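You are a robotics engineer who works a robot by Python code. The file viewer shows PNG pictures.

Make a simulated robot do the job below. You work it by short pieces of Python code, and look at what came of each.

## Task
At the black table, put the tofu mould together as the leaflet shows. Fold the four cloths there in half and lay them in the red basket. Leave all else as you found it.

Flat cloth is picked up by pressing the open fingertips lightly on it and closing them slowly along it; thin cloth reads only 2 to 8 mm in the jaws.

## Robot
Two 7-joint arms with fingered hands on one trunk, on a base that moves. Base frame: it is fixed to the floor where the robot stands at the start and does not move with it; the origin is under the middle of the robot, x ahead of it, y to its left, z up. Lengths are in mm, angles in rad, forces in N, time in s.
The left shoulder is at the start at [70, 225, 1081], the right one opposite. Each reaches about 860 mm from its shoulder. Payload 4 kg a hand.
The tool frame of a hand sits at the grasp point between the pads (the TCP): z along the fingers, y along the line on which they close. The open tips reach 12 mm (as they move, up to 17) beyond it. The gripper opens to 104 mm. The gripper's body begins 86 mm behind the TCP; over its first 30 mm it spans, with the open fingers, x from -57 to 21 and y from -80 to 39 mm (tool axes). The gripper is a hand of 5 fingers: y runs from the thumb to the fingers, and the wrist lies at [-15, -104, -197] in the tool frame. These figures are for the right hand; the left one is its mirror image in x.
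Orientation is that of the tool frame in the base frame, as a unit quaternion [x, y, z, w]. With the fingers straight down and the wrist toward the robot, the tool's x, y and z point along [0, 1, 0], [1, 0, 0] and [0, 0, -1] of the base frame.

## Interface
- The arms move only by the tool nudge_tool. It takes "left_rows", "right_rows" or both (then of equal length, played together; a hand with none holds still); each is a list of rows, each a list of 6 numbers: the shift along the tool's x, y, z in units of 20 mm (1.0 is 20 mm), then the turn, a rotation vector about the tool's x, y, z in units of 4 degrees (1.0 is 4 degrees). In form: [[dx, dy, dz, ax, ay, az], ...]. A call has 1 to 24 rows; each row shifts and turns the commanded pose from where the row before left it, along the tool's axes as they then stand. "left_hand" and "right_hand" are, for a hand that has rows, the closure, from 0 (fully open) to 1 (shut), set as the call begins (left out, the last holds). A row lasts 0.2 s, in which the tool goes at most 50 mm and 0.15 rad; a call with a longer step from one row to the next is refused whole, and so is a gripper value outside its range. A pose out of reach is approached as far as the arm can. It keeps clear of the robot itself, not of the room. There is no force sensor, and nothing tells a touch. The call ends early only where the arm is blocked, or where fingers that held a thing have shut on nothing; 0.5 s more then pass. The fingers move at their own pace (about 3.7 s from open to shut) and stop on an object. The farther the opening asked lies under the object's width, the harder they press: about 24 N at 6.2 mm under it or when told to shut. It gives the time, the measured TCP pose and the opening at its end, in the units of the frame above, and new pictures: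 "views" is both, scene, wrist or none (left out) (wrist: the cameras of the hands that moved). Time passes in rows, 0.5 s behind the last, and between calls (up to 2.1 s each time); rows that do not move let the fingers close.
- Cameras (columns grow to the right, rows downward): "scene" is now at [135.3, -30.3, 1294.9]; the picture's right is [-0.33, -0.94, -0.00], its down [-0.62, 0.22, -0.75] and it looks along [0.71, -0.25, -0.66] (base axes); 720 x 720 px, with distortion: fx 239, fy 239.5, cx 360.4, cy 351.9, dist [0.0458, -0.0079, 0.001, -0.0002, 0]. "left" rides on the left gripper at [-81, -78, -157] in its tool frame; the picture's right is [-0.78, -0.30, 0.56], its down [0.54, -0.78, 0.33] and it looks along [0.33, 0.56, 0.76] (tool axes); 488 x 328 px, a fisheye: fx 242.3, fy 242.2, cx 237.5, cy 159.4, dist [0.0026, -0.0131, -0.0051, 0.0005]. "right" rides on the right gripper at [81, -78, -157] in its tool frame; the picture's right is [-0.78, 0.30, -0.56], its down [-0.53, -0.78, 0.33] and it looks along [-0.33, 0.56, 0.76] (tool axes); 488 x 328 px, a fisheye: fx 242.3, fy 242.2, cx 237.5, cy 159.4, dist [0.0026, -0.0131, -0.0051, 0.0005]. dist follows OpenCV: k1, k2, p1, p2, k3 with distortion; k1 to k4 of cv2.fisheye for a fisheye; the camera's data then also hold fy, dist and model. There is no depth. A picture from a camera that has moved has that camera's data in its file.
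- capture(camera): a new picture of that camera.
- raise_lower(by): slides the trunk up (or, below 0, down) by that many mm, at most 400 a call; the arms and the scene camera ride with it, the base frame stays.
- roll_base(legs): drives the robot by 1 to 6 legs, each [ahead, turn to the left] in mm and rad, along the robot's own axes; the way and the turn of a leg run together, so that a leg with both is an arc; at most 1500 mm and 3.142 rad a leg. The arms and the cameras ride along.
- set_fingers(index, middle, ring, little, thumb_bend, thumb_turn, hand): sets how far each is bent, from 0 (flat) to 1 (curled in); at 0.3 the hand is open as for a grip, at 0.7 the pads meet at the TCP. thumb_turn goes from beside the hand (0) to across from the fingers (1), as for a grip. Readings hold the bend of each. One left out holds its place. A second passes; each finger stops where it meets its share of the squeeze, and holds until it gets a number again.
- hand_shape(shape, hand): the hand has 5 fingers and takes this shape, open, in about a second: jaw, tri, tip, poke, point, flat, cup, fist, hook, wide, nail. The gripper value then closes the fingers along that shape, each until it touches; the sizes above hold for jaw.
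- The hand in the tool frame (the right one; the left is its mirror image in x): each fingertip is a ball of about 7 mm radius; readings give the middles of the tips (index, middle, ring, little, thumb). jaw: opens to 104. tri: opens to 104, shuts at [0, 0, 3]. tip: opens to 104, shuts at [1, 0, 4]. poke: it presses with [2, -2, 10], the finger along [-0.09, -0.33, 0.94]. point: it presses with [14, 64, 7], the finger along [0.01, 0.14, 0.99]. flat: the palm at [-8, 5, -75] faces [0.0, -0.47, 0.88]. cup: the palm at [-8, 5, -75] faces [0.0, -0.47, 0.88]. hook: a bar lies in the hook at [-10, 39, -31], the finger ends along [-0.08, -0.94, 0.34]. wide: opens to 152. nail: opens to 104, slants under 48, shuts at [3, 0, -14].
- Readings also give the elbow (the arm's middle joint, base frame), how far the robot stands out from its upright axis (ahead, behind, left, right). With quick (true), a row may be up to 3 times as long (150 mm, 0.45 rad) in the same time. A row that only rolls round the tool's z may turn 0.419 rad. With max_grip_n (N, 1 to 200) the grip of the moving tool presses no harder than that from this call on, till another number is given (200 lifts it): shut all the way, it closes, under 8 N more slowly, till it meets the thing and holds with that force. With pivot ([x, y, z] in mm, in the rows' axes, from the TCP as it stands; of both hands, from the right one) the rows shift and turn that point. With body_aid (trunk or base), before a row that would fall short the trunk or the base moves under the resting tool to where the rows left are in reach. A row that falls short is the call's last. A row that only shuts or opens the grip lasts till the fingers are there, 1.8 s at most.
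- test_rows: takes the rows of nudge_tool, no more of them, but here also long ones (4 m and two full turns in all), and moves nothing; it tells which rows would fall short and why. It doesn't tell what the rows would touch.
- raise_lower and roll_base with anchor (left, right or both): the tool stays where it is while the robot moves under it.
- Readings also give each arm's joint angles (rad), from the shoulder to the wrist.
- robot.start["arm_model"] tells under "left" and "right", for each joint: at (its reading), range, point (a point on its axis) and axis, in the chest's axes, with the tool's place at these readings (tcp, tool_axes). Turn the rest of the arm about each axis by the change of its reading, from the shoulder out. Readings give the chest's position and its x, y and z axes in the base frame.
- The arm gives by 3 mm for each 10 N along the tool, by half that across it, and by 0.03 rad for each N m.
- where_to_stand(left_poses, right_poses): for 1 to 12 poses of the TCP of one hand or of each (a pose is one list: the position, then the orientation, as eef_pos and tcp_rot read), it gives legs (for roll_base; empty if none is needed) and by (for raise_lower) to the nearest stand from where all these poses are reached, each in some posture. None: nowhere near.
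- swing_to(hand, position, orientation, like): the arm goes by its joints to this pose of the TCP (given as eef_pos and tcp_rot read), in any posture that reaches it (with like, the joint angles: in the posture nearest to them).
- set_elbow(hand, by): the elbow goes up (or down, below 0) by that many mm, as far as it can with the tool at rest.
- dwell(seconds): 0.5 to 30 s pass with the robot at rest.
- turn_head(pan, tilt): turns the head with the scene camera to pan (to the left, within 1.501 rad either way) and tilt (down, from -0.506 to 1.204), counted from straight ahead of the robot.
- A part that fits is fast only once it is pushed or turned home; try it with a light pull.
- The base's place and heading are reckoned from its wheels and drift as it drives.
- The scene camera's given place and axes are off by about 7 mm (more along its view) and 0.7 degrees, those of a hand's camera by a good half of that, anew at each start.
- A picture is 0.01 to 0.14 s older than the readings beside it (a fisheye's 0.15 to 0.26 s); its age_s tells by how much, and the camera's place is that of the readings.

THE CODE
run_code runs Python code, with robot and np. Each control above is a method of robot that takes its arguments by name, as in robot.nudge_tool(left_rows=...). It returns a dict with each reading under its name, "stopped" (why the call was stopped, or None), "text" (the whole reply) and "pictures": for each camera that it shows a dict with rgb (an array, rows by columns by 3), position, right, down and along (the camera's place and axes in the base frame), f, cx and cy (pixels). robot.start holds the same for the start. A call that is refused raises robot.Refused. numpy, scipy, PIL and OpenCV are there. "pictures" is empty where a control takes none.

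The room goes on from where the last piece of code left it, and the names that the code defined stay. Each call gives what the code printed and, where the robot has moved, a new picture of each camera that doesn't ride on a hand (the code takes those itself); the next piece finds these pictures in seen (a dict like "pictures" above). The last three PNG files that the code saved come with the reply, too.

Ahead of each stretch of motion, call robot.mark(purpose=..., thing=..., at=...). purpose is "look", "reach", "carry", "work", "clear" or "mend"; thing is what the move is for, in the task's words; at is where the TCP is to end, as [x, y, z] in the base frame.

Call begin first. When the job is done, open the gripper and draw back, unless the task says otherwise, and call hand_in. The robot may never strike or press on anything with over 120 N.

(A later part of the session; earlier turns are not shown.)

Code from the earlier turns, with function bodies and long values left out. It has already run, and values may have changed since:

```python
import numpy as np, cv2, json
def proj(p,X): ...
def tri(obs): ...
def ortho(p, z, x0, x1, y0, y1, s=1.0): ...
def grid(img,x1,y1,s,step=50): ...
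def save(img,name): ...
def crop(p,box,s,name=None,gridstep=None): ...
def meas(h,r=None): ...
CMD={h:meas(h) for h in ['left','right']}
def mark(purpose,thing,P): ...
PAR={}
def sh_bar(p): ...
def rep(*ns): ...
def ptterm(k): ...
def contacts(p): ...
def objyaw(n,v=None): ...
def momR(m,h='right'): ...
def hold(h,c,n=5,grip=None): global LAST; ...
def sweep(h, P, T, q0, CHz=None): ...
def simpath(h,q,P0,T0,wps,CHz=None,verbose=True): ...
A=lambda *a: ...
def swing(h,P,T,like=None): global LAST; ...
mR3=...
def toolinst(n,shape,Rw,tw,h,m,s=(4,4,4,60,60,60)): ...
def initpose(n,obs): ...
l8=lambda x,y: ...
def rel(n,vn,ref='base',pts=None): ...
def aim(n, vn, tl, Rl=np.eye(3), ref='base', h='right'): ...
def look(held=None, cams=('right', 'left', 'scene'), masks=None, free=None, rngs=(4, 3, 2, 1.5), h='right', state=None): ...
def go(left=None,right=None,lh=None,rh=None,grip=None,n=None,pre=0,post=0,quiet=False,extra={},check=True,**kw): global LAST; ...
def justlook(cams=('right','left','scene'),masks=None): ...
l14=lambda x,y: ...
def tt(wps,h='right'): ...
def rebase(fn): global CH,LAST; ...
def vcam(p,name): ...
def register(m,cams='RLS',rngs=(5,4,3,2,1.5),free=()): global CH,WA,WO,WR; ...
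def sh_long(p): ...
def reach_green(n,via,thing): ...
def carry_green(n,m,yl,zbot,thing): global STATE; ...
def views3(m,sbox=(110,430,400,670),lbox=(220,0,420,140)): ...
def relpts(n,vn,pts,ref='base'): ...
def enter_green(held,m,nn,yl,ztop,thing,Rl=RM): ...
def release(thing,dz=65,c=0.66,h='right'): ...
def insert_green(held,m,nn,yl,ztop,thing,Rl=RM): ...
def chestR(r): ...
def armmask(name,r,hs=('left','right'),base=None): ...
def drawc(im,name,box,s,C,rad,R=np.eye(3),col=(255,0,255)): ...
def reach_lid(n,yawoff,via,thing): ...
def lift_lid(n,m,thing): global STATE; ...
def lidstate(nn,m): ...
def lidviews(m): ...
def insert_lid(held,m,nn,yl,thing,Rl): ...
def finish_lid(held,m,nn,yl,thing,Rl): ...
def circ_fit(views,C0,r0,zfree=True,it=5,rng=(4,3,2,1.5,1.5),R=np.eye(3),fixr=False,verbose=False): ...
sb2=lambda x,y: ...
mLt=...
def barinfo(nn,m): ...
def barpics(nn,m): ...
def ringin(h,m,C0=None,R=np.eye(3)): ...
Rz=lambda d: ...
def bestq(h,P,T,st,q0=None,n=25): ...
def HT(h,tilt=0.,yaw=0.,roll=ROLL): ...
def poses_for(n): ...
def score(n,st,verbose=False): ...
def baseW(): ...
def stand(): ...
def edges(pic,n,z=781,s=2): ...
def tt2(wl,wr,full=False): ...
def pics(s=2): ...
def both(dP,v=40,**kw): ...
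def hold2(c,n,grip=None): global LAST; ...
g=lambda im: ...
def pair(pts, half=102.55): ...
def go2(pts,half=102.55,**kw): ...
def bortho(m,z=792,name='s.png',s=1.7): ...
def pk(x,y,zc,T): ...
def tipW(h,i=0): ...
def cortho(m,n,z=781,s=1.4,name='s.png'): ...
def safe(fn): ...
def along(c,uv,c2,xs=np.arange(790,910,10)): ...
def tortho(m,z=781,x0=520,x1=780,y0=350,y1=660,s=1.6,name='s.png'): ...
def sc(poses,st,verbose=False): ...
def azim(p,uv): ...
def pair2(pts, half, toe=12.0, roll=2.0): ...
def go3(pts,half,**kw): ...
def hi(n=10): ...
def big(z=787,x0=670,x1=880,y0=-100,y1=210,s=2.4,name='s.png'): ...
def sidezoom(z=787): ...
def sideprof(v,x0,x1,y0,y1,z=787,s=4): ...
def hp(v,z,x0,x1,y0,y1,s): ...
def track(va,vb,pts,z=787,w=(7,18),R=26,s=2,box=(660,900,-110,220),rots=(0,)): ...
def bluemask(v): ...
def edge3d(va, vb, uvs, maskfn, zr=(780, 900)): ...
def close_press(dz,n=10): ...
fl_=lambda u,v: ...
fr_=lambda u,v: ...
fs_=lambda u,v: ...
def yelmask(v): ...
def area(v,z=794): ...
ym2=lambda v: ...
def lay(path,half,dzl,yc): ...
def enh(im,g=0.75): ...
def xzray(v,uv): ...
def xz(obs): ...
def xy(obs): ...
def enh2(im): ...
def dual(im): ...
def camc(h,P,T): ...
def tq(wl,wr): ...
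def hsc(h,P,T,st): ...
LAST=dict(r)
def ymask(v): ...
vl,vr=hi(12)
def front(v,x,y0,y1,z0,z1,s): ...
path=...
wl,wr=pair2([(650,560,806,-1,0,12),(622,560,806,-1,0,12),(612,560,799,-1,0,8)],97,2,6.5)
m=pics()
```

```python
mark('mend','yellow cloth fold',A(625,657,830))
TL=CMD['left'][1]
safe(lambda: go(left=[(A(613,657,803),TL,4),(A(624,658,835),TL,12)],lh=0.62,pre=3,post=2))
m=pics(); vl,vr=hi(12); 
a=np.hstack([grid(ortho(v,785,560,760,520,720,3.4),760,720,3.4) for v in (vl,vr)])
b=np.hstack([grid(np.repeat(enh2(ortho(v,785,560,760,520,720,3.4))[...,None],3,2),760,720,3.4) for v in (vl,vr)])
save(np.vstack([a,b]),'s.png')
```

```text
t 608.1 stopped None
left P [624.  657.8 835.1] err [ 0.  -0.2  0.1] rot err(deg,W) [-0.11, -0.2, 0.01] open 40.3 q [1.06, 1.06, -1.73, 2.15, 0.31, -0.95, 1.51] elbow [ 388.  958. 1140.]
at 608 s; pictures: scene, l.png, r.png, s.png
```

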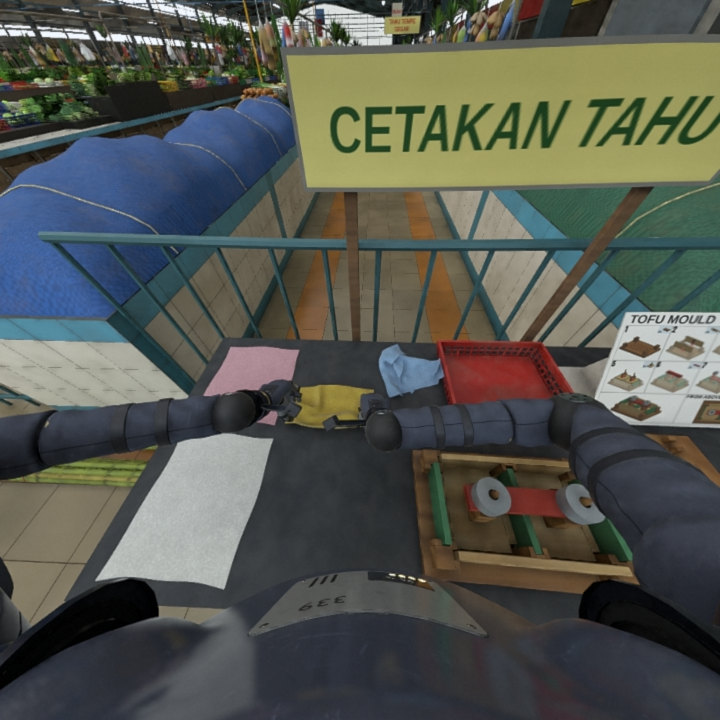

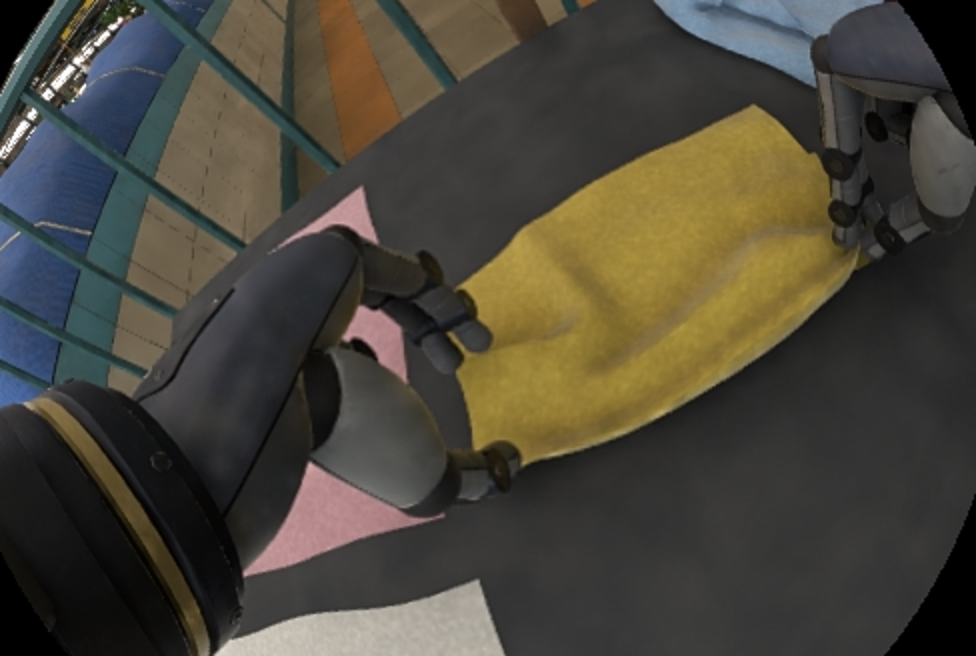

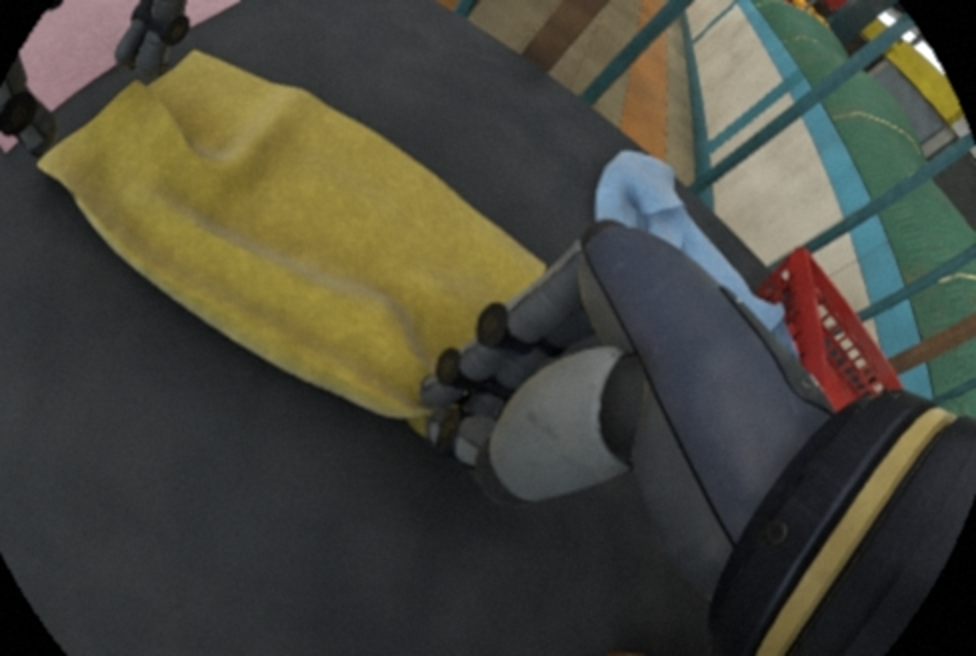

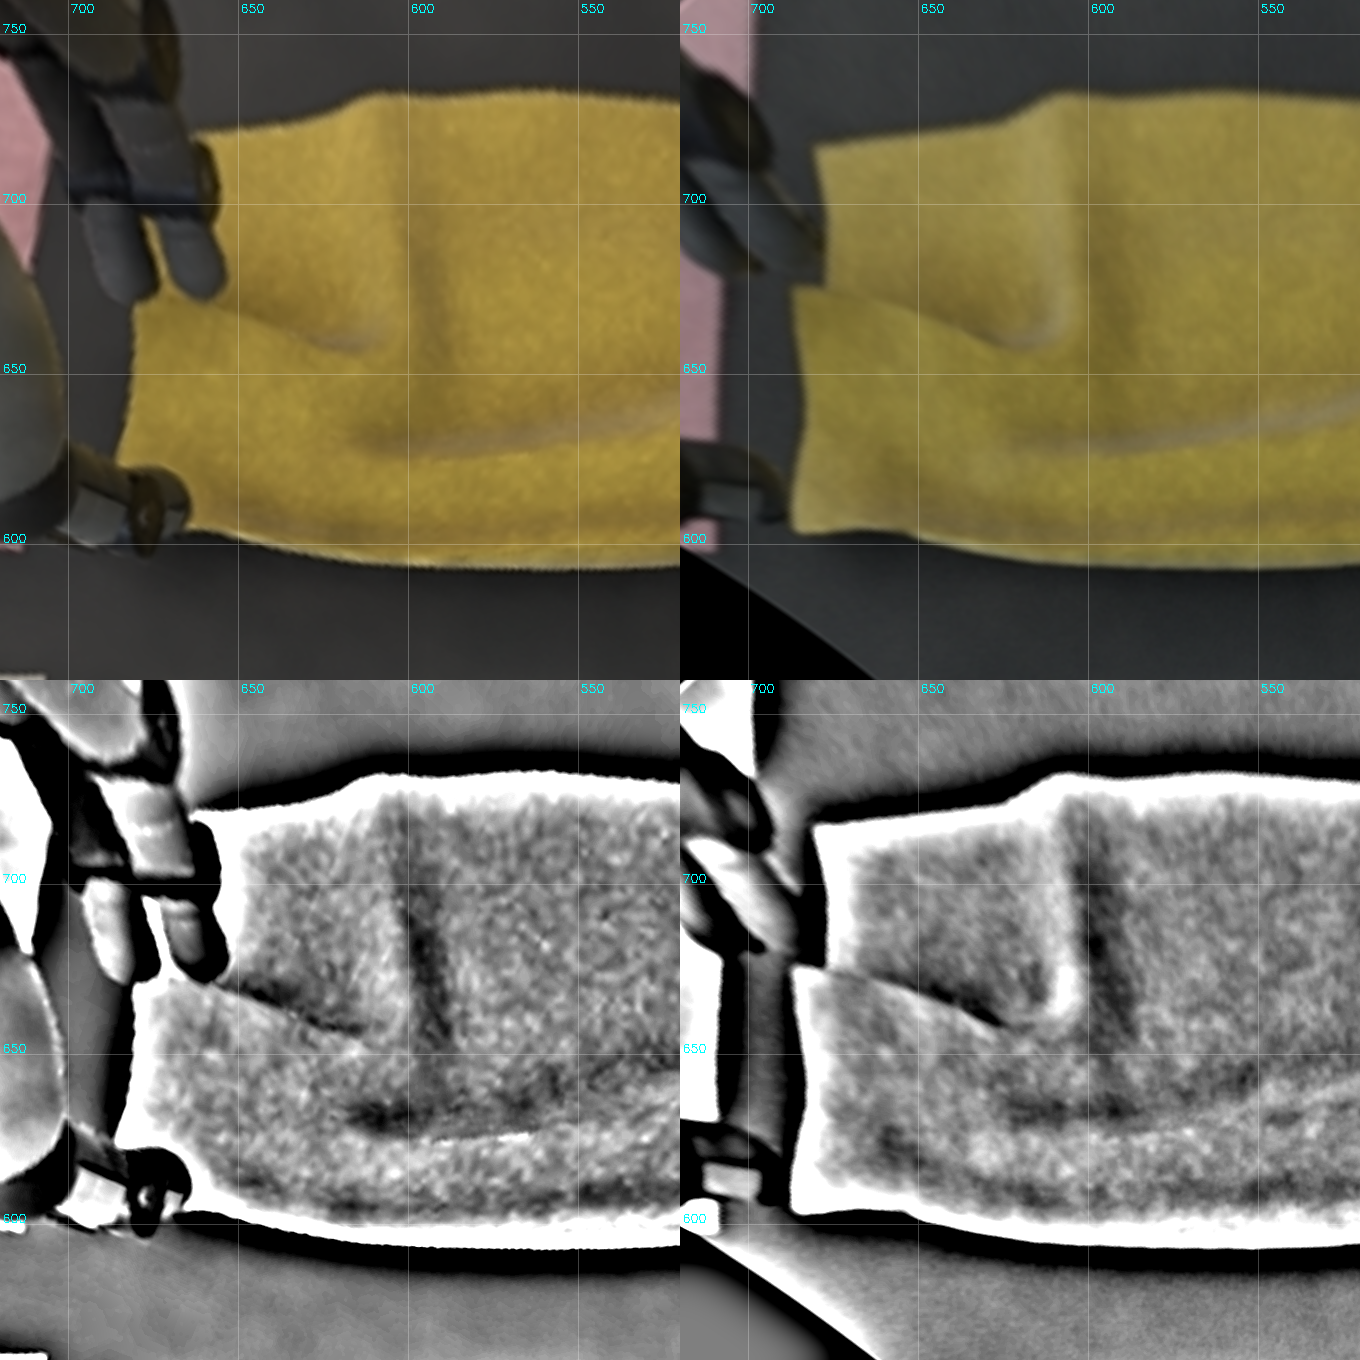

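```python
TL=HT('left',-2,-1,5)
safe(lambda: go(left=[(A(622,659,805),TL,14),(A(622,659,789.5),TL,6)],post=0))
print([tipW('left',i).round(1) for i in (0,1,4)])
safe(lambda: go(left=[(A(619,659,788),TL,3),(A(607,659,788),TL,3)],lh=1.0,n=7,post=3,check=False,ease=False))
print(LAST['left_fingertips'])
m=pics(); tortho(m,783,560,810,410,710,1.7)
```

```text
t 609.8 stopped None
left P [622.5 658.5 792.2] err [ 0.5 -0.5  2.7] rot err(deg,W) [-0.19, -0.09, -0.23] open 40.9 q [0.98, 1.0, -1.76, 2.06, 0.16, -0.93, 1.6] elbow [ 394.  947. 1118.]
[array([649.4, 649.4, 789.7]), array([648.6, 665.8, 789. ]), array([594.6, 658.9, 788. ])]
t 612.3 stopped None
left P [607.6 658.8 792.2] err [ 0.6 -0.2  4.2] rot err(deg,W) [-0.28, -0.15, -0.07] open 0.0 q [0.96, 1.02, -1.76, 2.1, 0.12, -0.95, 1.62] elbow [ 386.  952. 1117.]
[[-10.1, 2.9, 3.3], [8.6, 1.7, 0.8], [25.6, -7.4, -62.8], [35.4, -8.3, -66.8], [1.5, -11.5, 2.9]]
at 612 s; pictures: scene, l.png, r.png, s.png
```

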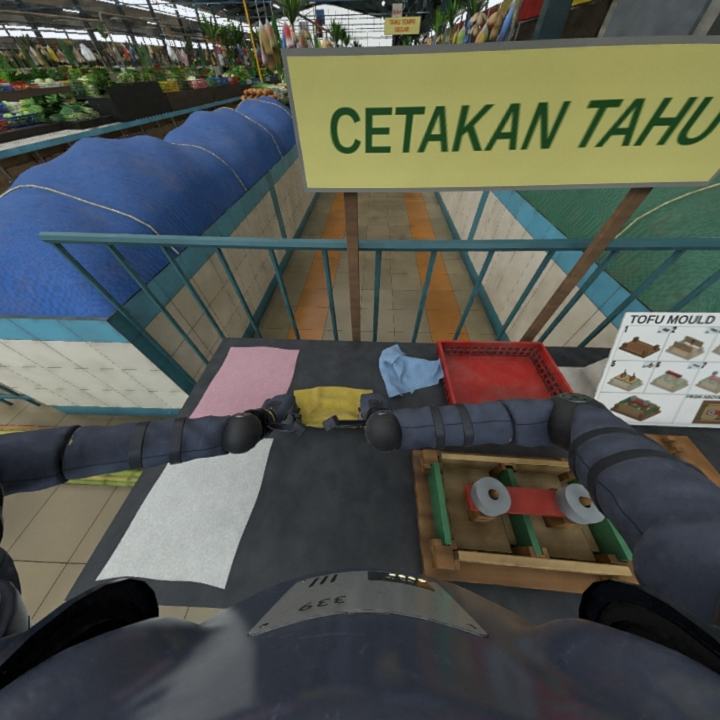

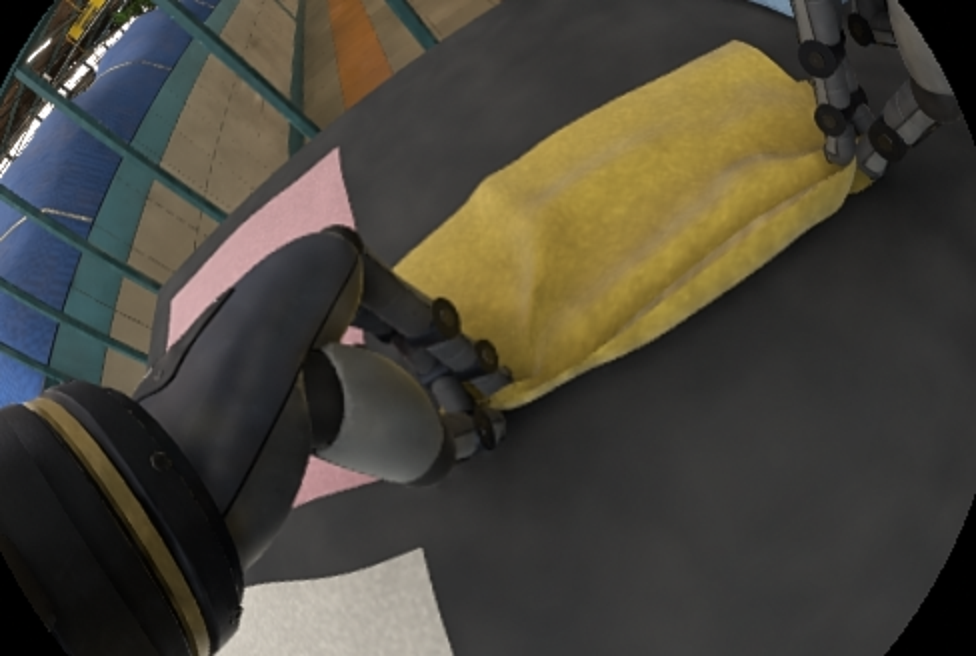

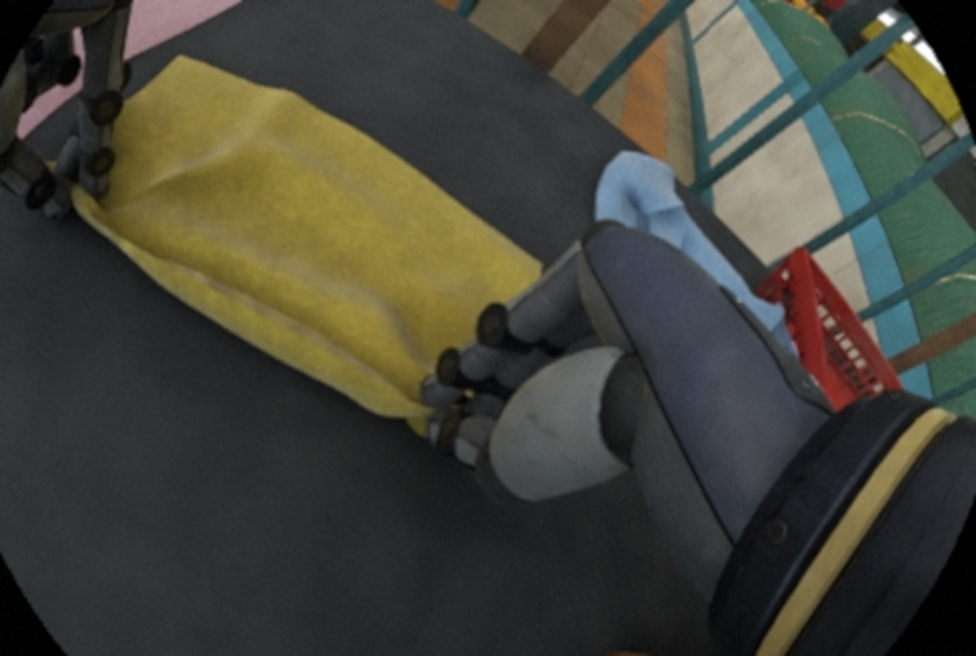

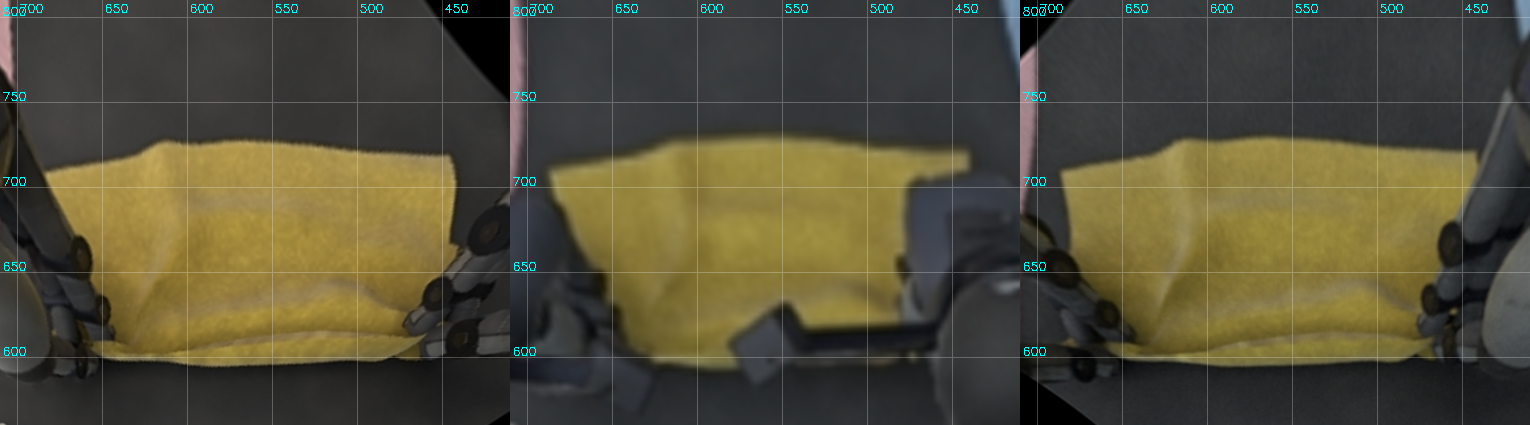

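```python
mark('carry','yellow cloth',A(765,500,1025))
wl,wr=pair2([(618,560,815,-2,0,12),(665,555,890,-10,0,25),(725,520,985,-24,0,30),(765,500,1025,-36,0,25)],97.5,3,6)
safe(lambda: go(left=wl,right=wr,post=6))
m=pics(); vl,vr=hi(12)
save(np.vstack([front(v,770,350,650,840,1050,3) for v in (vl,vr)]),'s.png')
save(enh(crop(vl,(215,80,475,328),3.6,gridstep=20),0.6),'l.png')
save(enh(crop(vr,(0,80,260,328),3.6,gridstep=20),0.6),'r.png')
```

```text
t 616.4 stopped None
left P [ 765.   597.2 1025.3] err [ 0.  -0.3  0.3] rot err(deg,W) [0.04, -0.21, -0.02] open 0.0 q [1.23, 0.89, -1.56, 2.14, -0.04, -1.08, 1.61] elbow [ 445.  927. 1156.]
right P [ 765.1  402.  1024.2] err [ 0.1 -0.5 -0.8] rot err(deg,W) [-0.18, 0.29, 0.07] open 0.0 q [1.22, 0.66, -1.56, 2.12, -0.04, -1.36, 1.62] elbow [ 529.   48. 1138.]
at 617 s; pictures: scene, s.png, l.png, r.png
```

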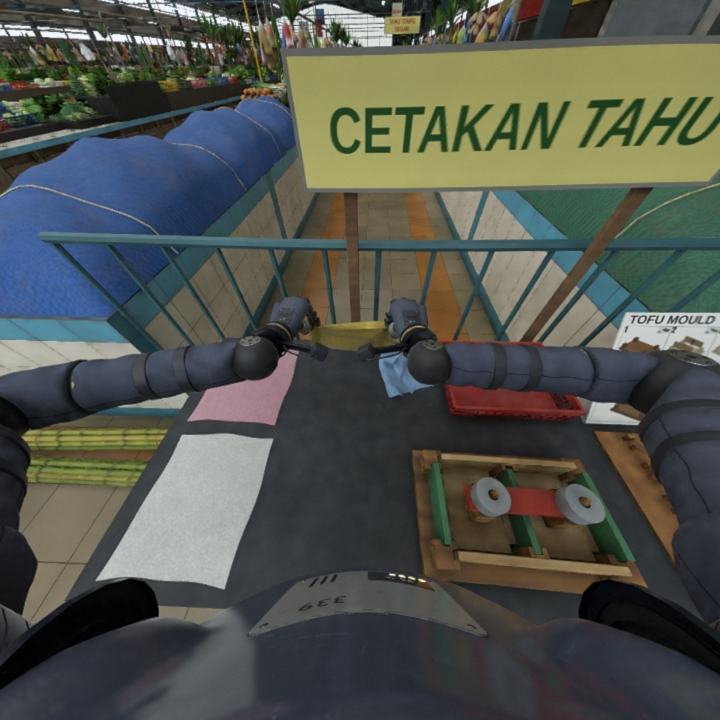

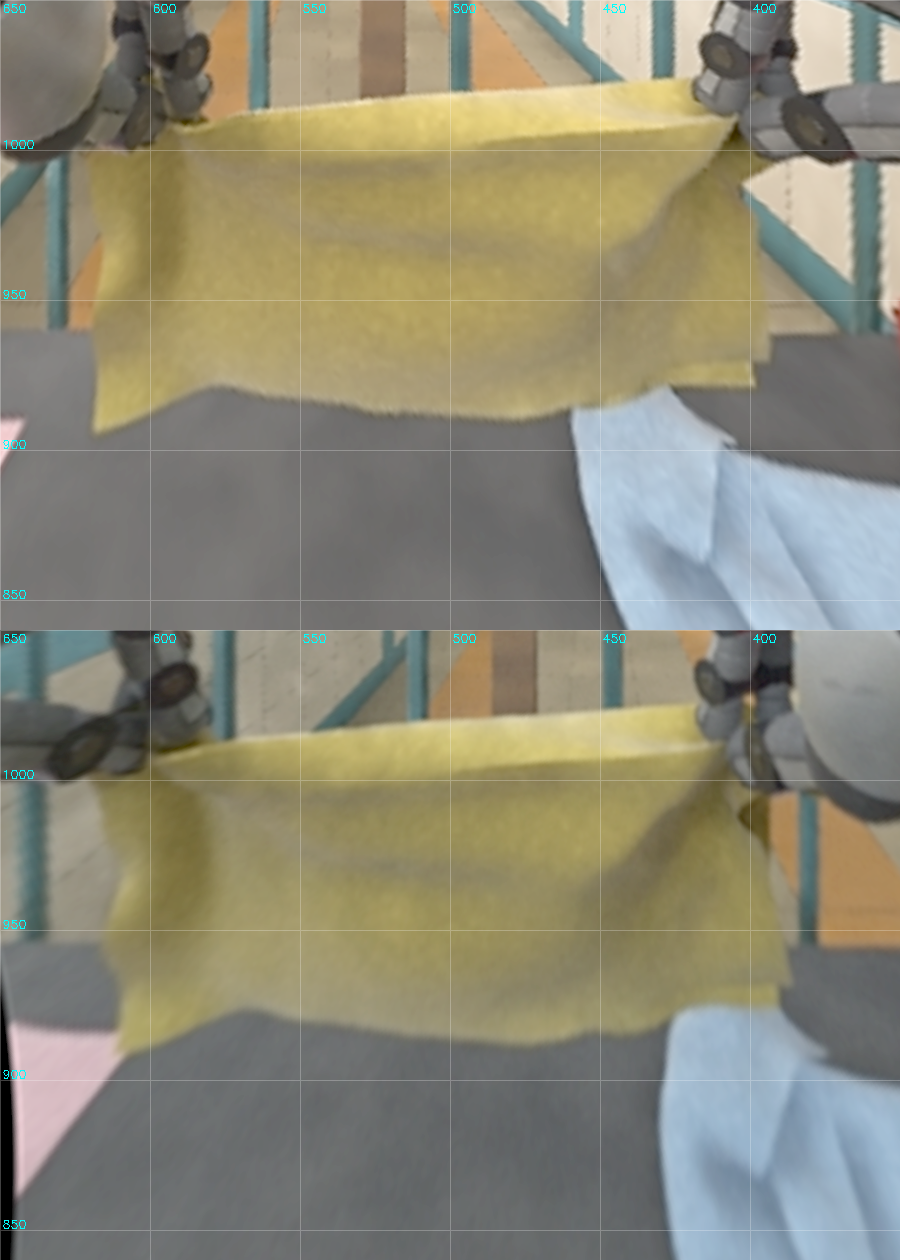

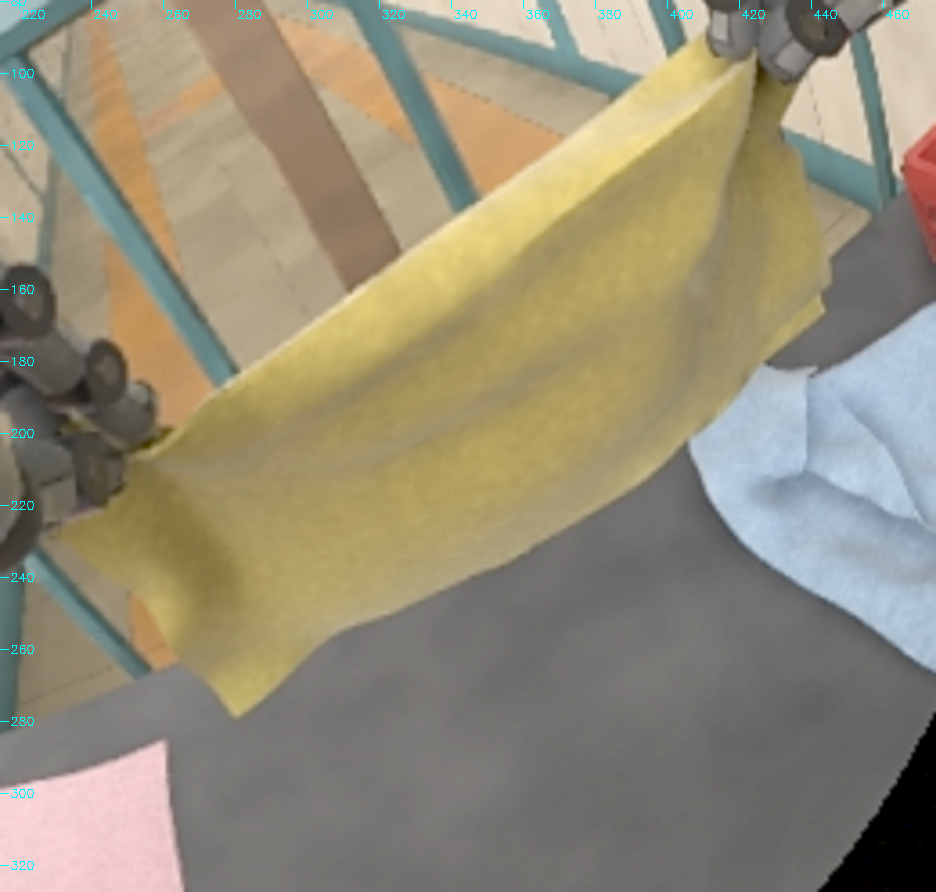

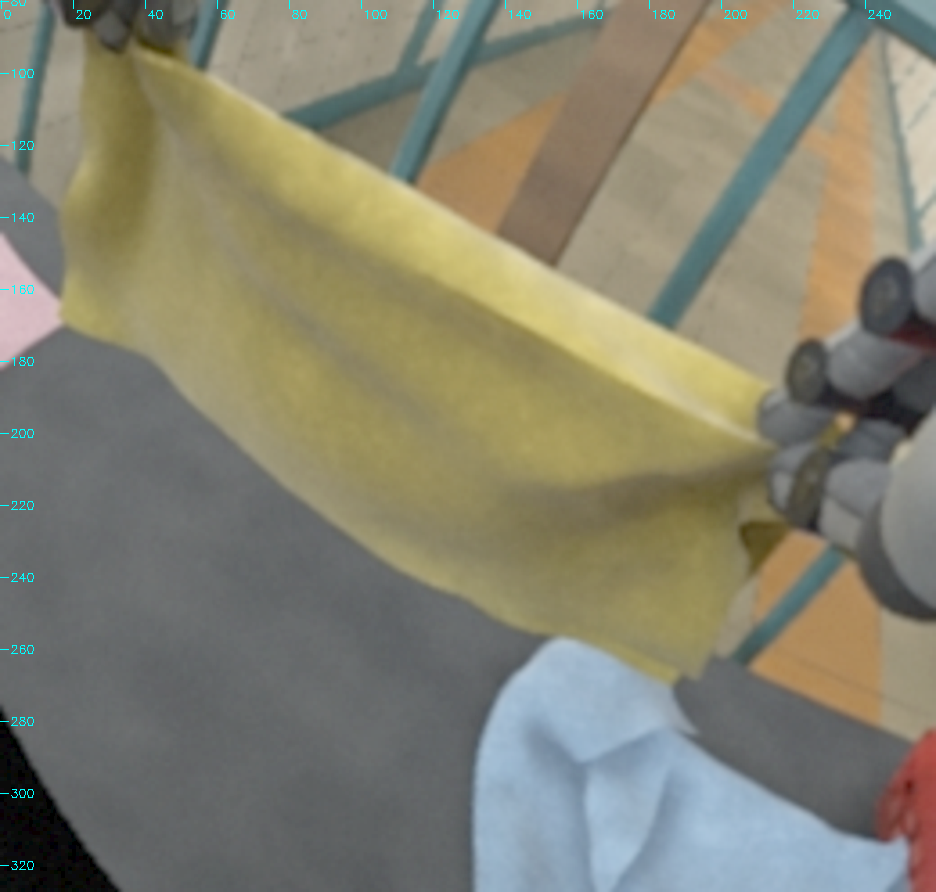

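```python
mark('carry','yellow cloth',A(830,62,990))
def turn(a,ahead=0):
    global m
    r=rebase(lambda: robot.roll_base(legs=[[ahead,a]]))
    m=justlook(masks={'left':mLt,'right':mR3}); register(m,cams='S',rngs=(10,8,6,4,3,2,1.5))
    print(np.round(stand(),1),{h:CMD[h][0].round(1) for h in CMD},'sep',np.linalg.norm(CMD['left'][0]-CMD['right'][0]).round(1))
turn(-0.42)
m=pics()
vs=vcam(PAR,'S'+m); save(np.hstack([grid(ortho(vs,z,620,920,-130,260,2),920,260,2) for z in (840,786)]),'s.png')
```

```text
None [418.1, -361.8, -0.076] [ 185.3  445.8 1230.6]
{'S188': (545, 0.32)}
{'S188': (543, 0.32)}
odo.x=1.06(0.67) odo.y=-0.26(0.68) odo.c=-10.51(1.13) 
 n_right_188 [0. 0. 0. 0. 0. 0.] +- [0 0 0 0 0 0] 
 n_left_188 [0. 0. 0. 0. 0. 0.] +- [0 0 0 0 0 0] 
 n_S188 [ 0.   0.1  0.1 -0.1 -0.   0.1] +- [0.4 0.4 0.4 0.8 0.8 0.8] 
[ 186.3  445.6  -21.4 1230.6] {'left': array([ 776.9,  348.4, 1024.7]), 'right': array([ 697.9,  169.7, 1024.1])} sep 195.4
at 619 s; pictures: scene, l.png, r.png, s.png
```

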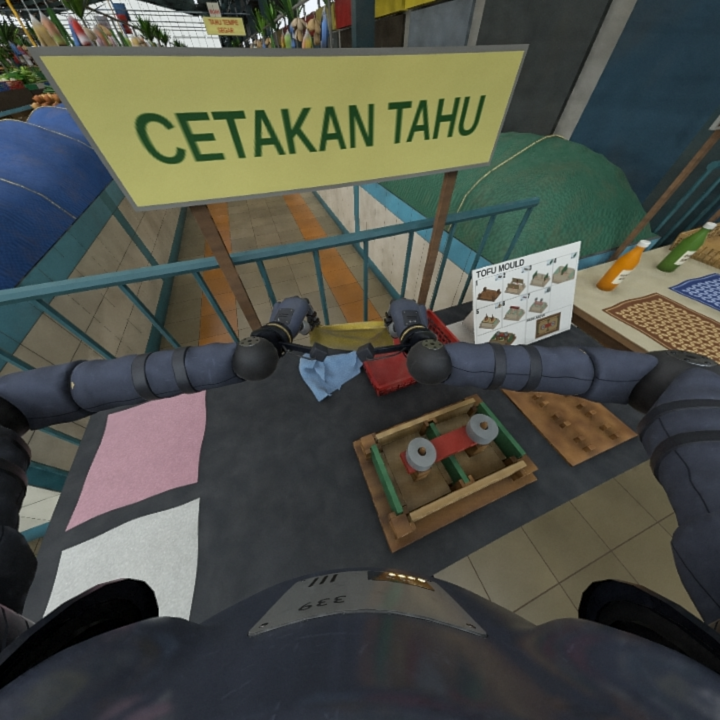

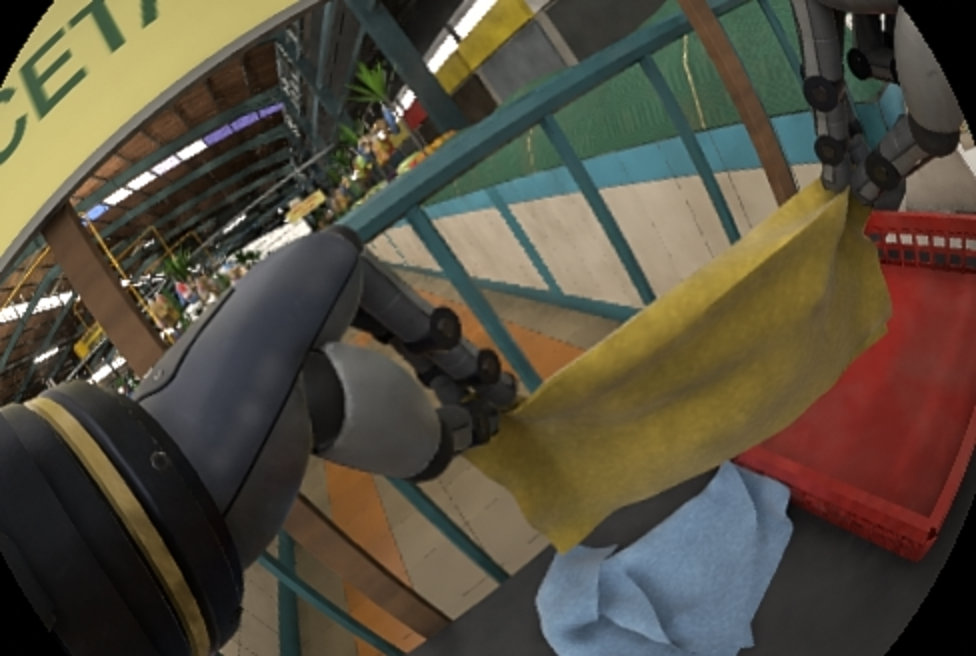

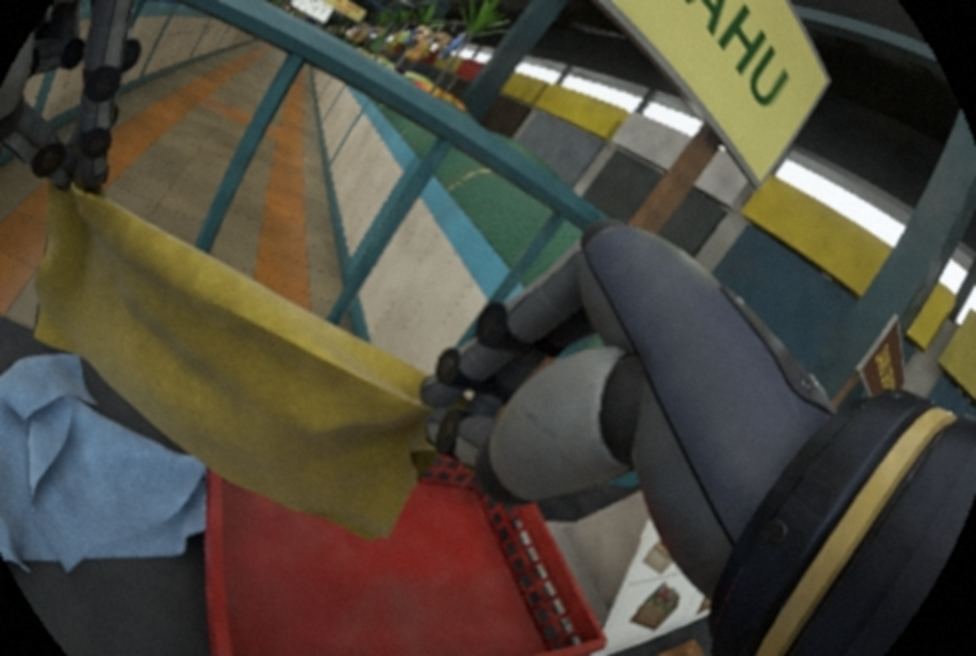

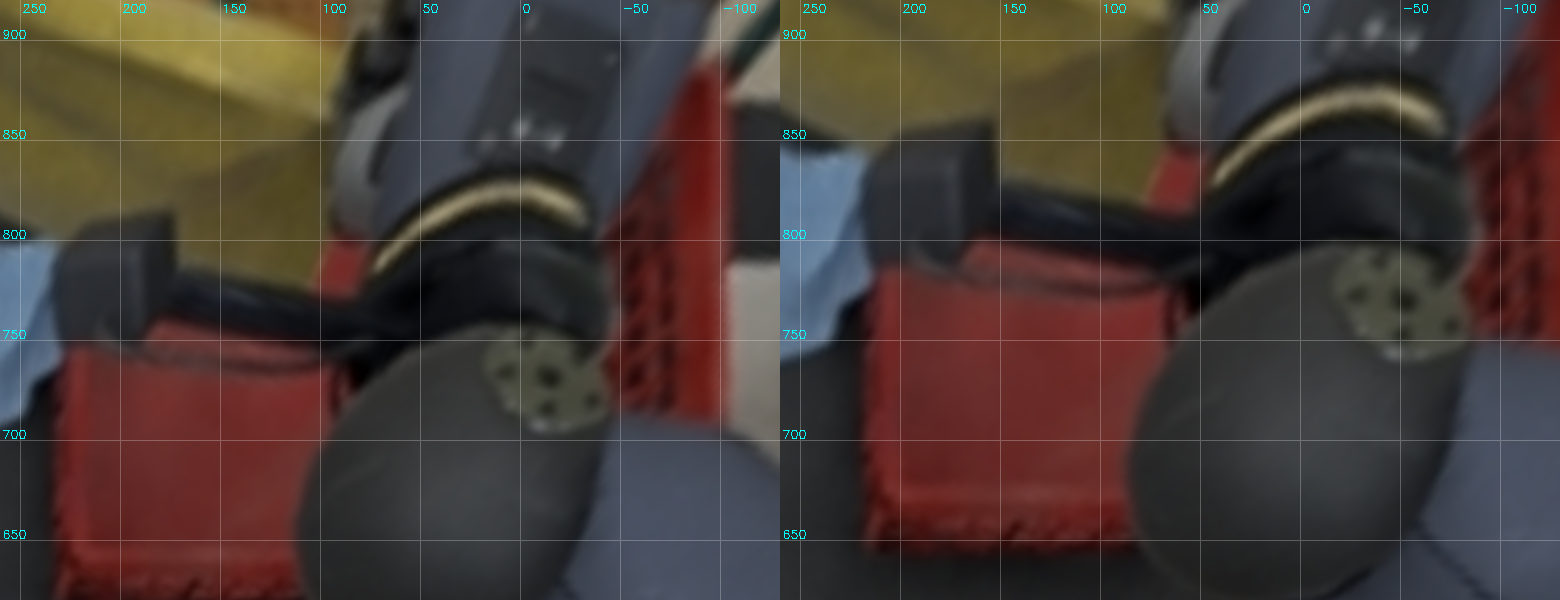

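```python
H=97.5
wl,wr=pair2([(790,140,1010,-30,-8,30),(830,66,975,-24,0,25),(832,62,925,-22,0,16)],H,8,3)
if tt2(wl,wr): safe(lambda: go(left=wl,right=wr,post=3))
m=pics(); vl,vr=hi(6); bortho(m,788)
```

```text
14 every row is in reach
t 622.5 stopped None
left P [832.6 159.7 925. ] err [0.6 0.2 0. ] rot err(deg,W) [0.1, -0.29, -0.01] open 0.0 q [1.2, 0.04, -1.53, 1.13, 0.18, -1.26, 1.59] elbow [ 619.  512. 1114.]
right P [832.9 -34.8 924.9] err [ 0.9  0.7 -0.1] rot err(deg,W) [-0.22, 0.05, -0.11] open 0.0 q [1.58, 0.45, -2.36, 0.84, 0.53, 0.3, 1.51] elbow [ 403.  -23. 1220.]
at 623 s; pictures: scene, l.png, r.png, s.png
```

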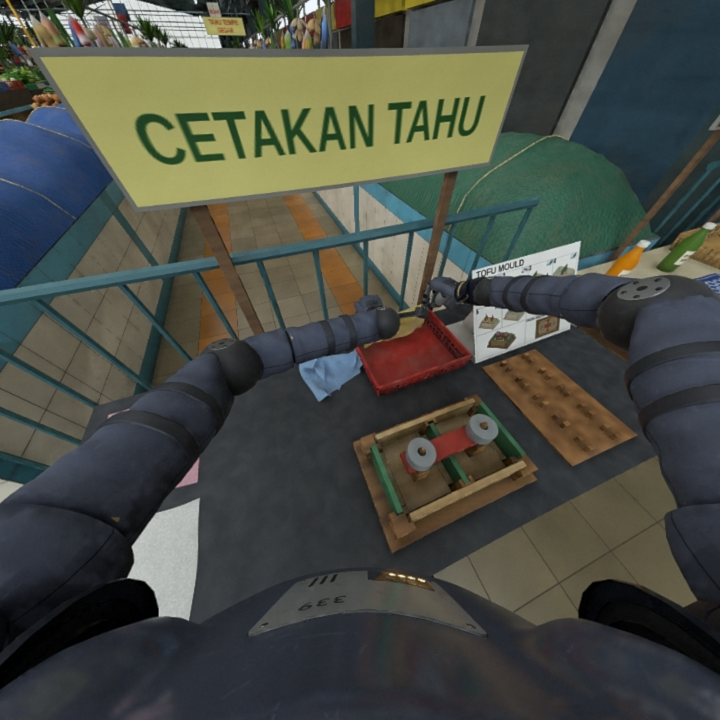

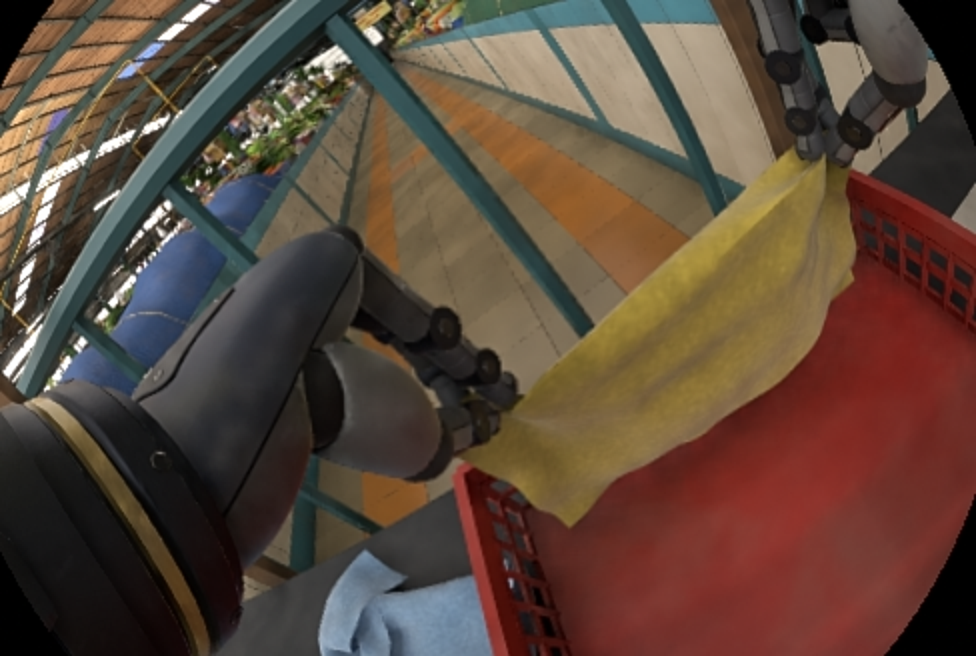

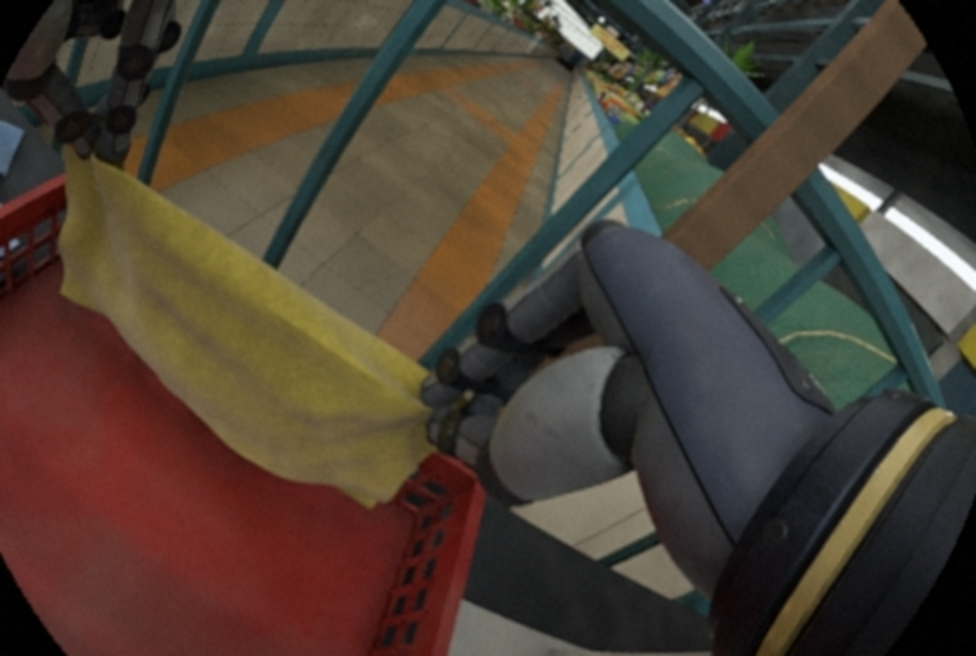

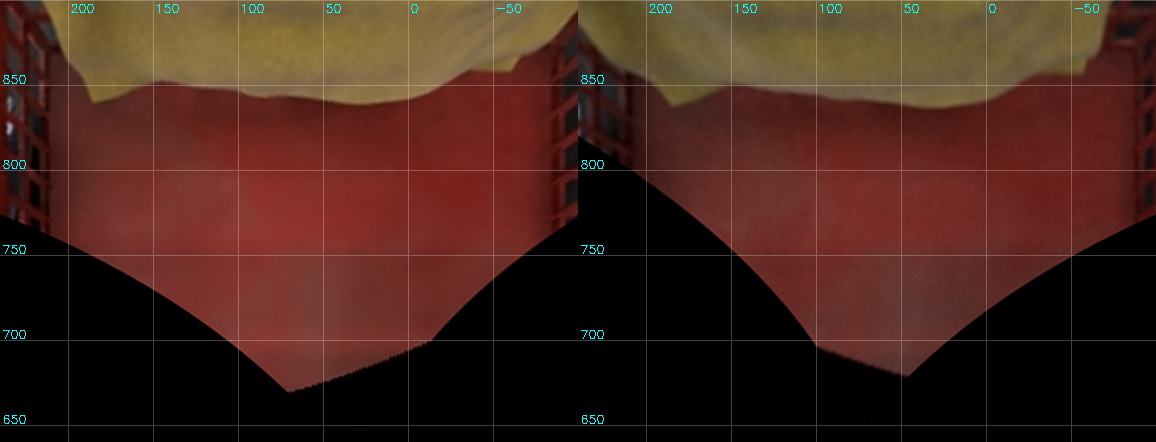

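```python
P,T=meas('right')
for nm,a,b in [('IP',(427,65),(222,217)),('ring',(452,46),(243,230)),('fing DIP',(400,61),(224,184)),('fing PIP',(391,33),(246,163))]:
    X,e=tri([(vl,a),(vr,b)]); print(nm,(T.T@(X-P)).round(),e)
for tl in (-8,-12,-16):
    T=HT('right',tl,10,2); print(tl,[(A(706,-35.5,805)+T@A(*p)).round() for p in [(0,-28,-14),(0,-50,-35),(0,-68,-60),(0,-80,-86),(-58,20,-50)]])
```

```text
IP [ 10. -20. -17.] [array([1.2, 1.3]), array([ 1. , -1.8])]
ring [ 12. -37. -50.] [array([-0.9, -1. ]), array([-0.8,  1.4])]
fing DIP [14.  5. -9.] [array([0.1, 0.1]), array([ 0.1, -0.1])]
fing PIP [ 15.  14. -34.] [array([0.3, 0.4]), array([ 0.3, -0.5])]
-8 [array([677., -41., 815.]), array([653., -46., 833.]), array([632., -51., 855.]), array([617., -54., 879.]), array([729., -92., 855.])]
-12 [array([676., -41., 813.]), array([651., -46., 829.]), array([629., -51., 850.]), array([612., -55., 872.]), array([726., -93., 856.])]
-16 [array([676., -41., 811.]), array([649., -47., 825.]), array([626., -52., 844.]), array([607., -56., 866.]), array([722., -93., 857.])]
at 623 s; pictures: none, as the robot has not moved
```

```python
mark('carry','yellow cloth',A(709,62,805))
path=[(842,62,912,-24,0,10),(833,62,896,-24,0,12),(800,62,868,-22,0,14),(765,62,834,-19,0,14),(738,62,814,-14,0,12),(709,62,806,-8,0,9)]
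wl,wr=pair2(path,H,10,2.5)
if tt2(wl,wr): safe(lambda: go(left=wl,right=wr,post=2))
m=pics(); bortho(m,788)
```

```text
17 every row is in reach
t 627.0 stopped None
left P [709.3 159.3 805.7] err [ 0.3 -0.2 -0.3] rot err(deg,W) [-0.1, -0.19, 0.27] open 0.0 q [1.0, -0.0, -1.55, 1.2, 0.21, -1.33, 1.65] elbow [ 584.  509. 1051.]
right P [709.7 -35.1 806.2] err [0.7 0.4 0.2] rot err(deg,W) [0.07, -0.28, 0.0] open 0.0 q [1.52, 0.61, -2.42, 1.12, 0.43, 0.18, 1.46] elbow [ 361.  -56. 1201.]
at 627 s; pictures: scene, l.png, r.png, s.png
```

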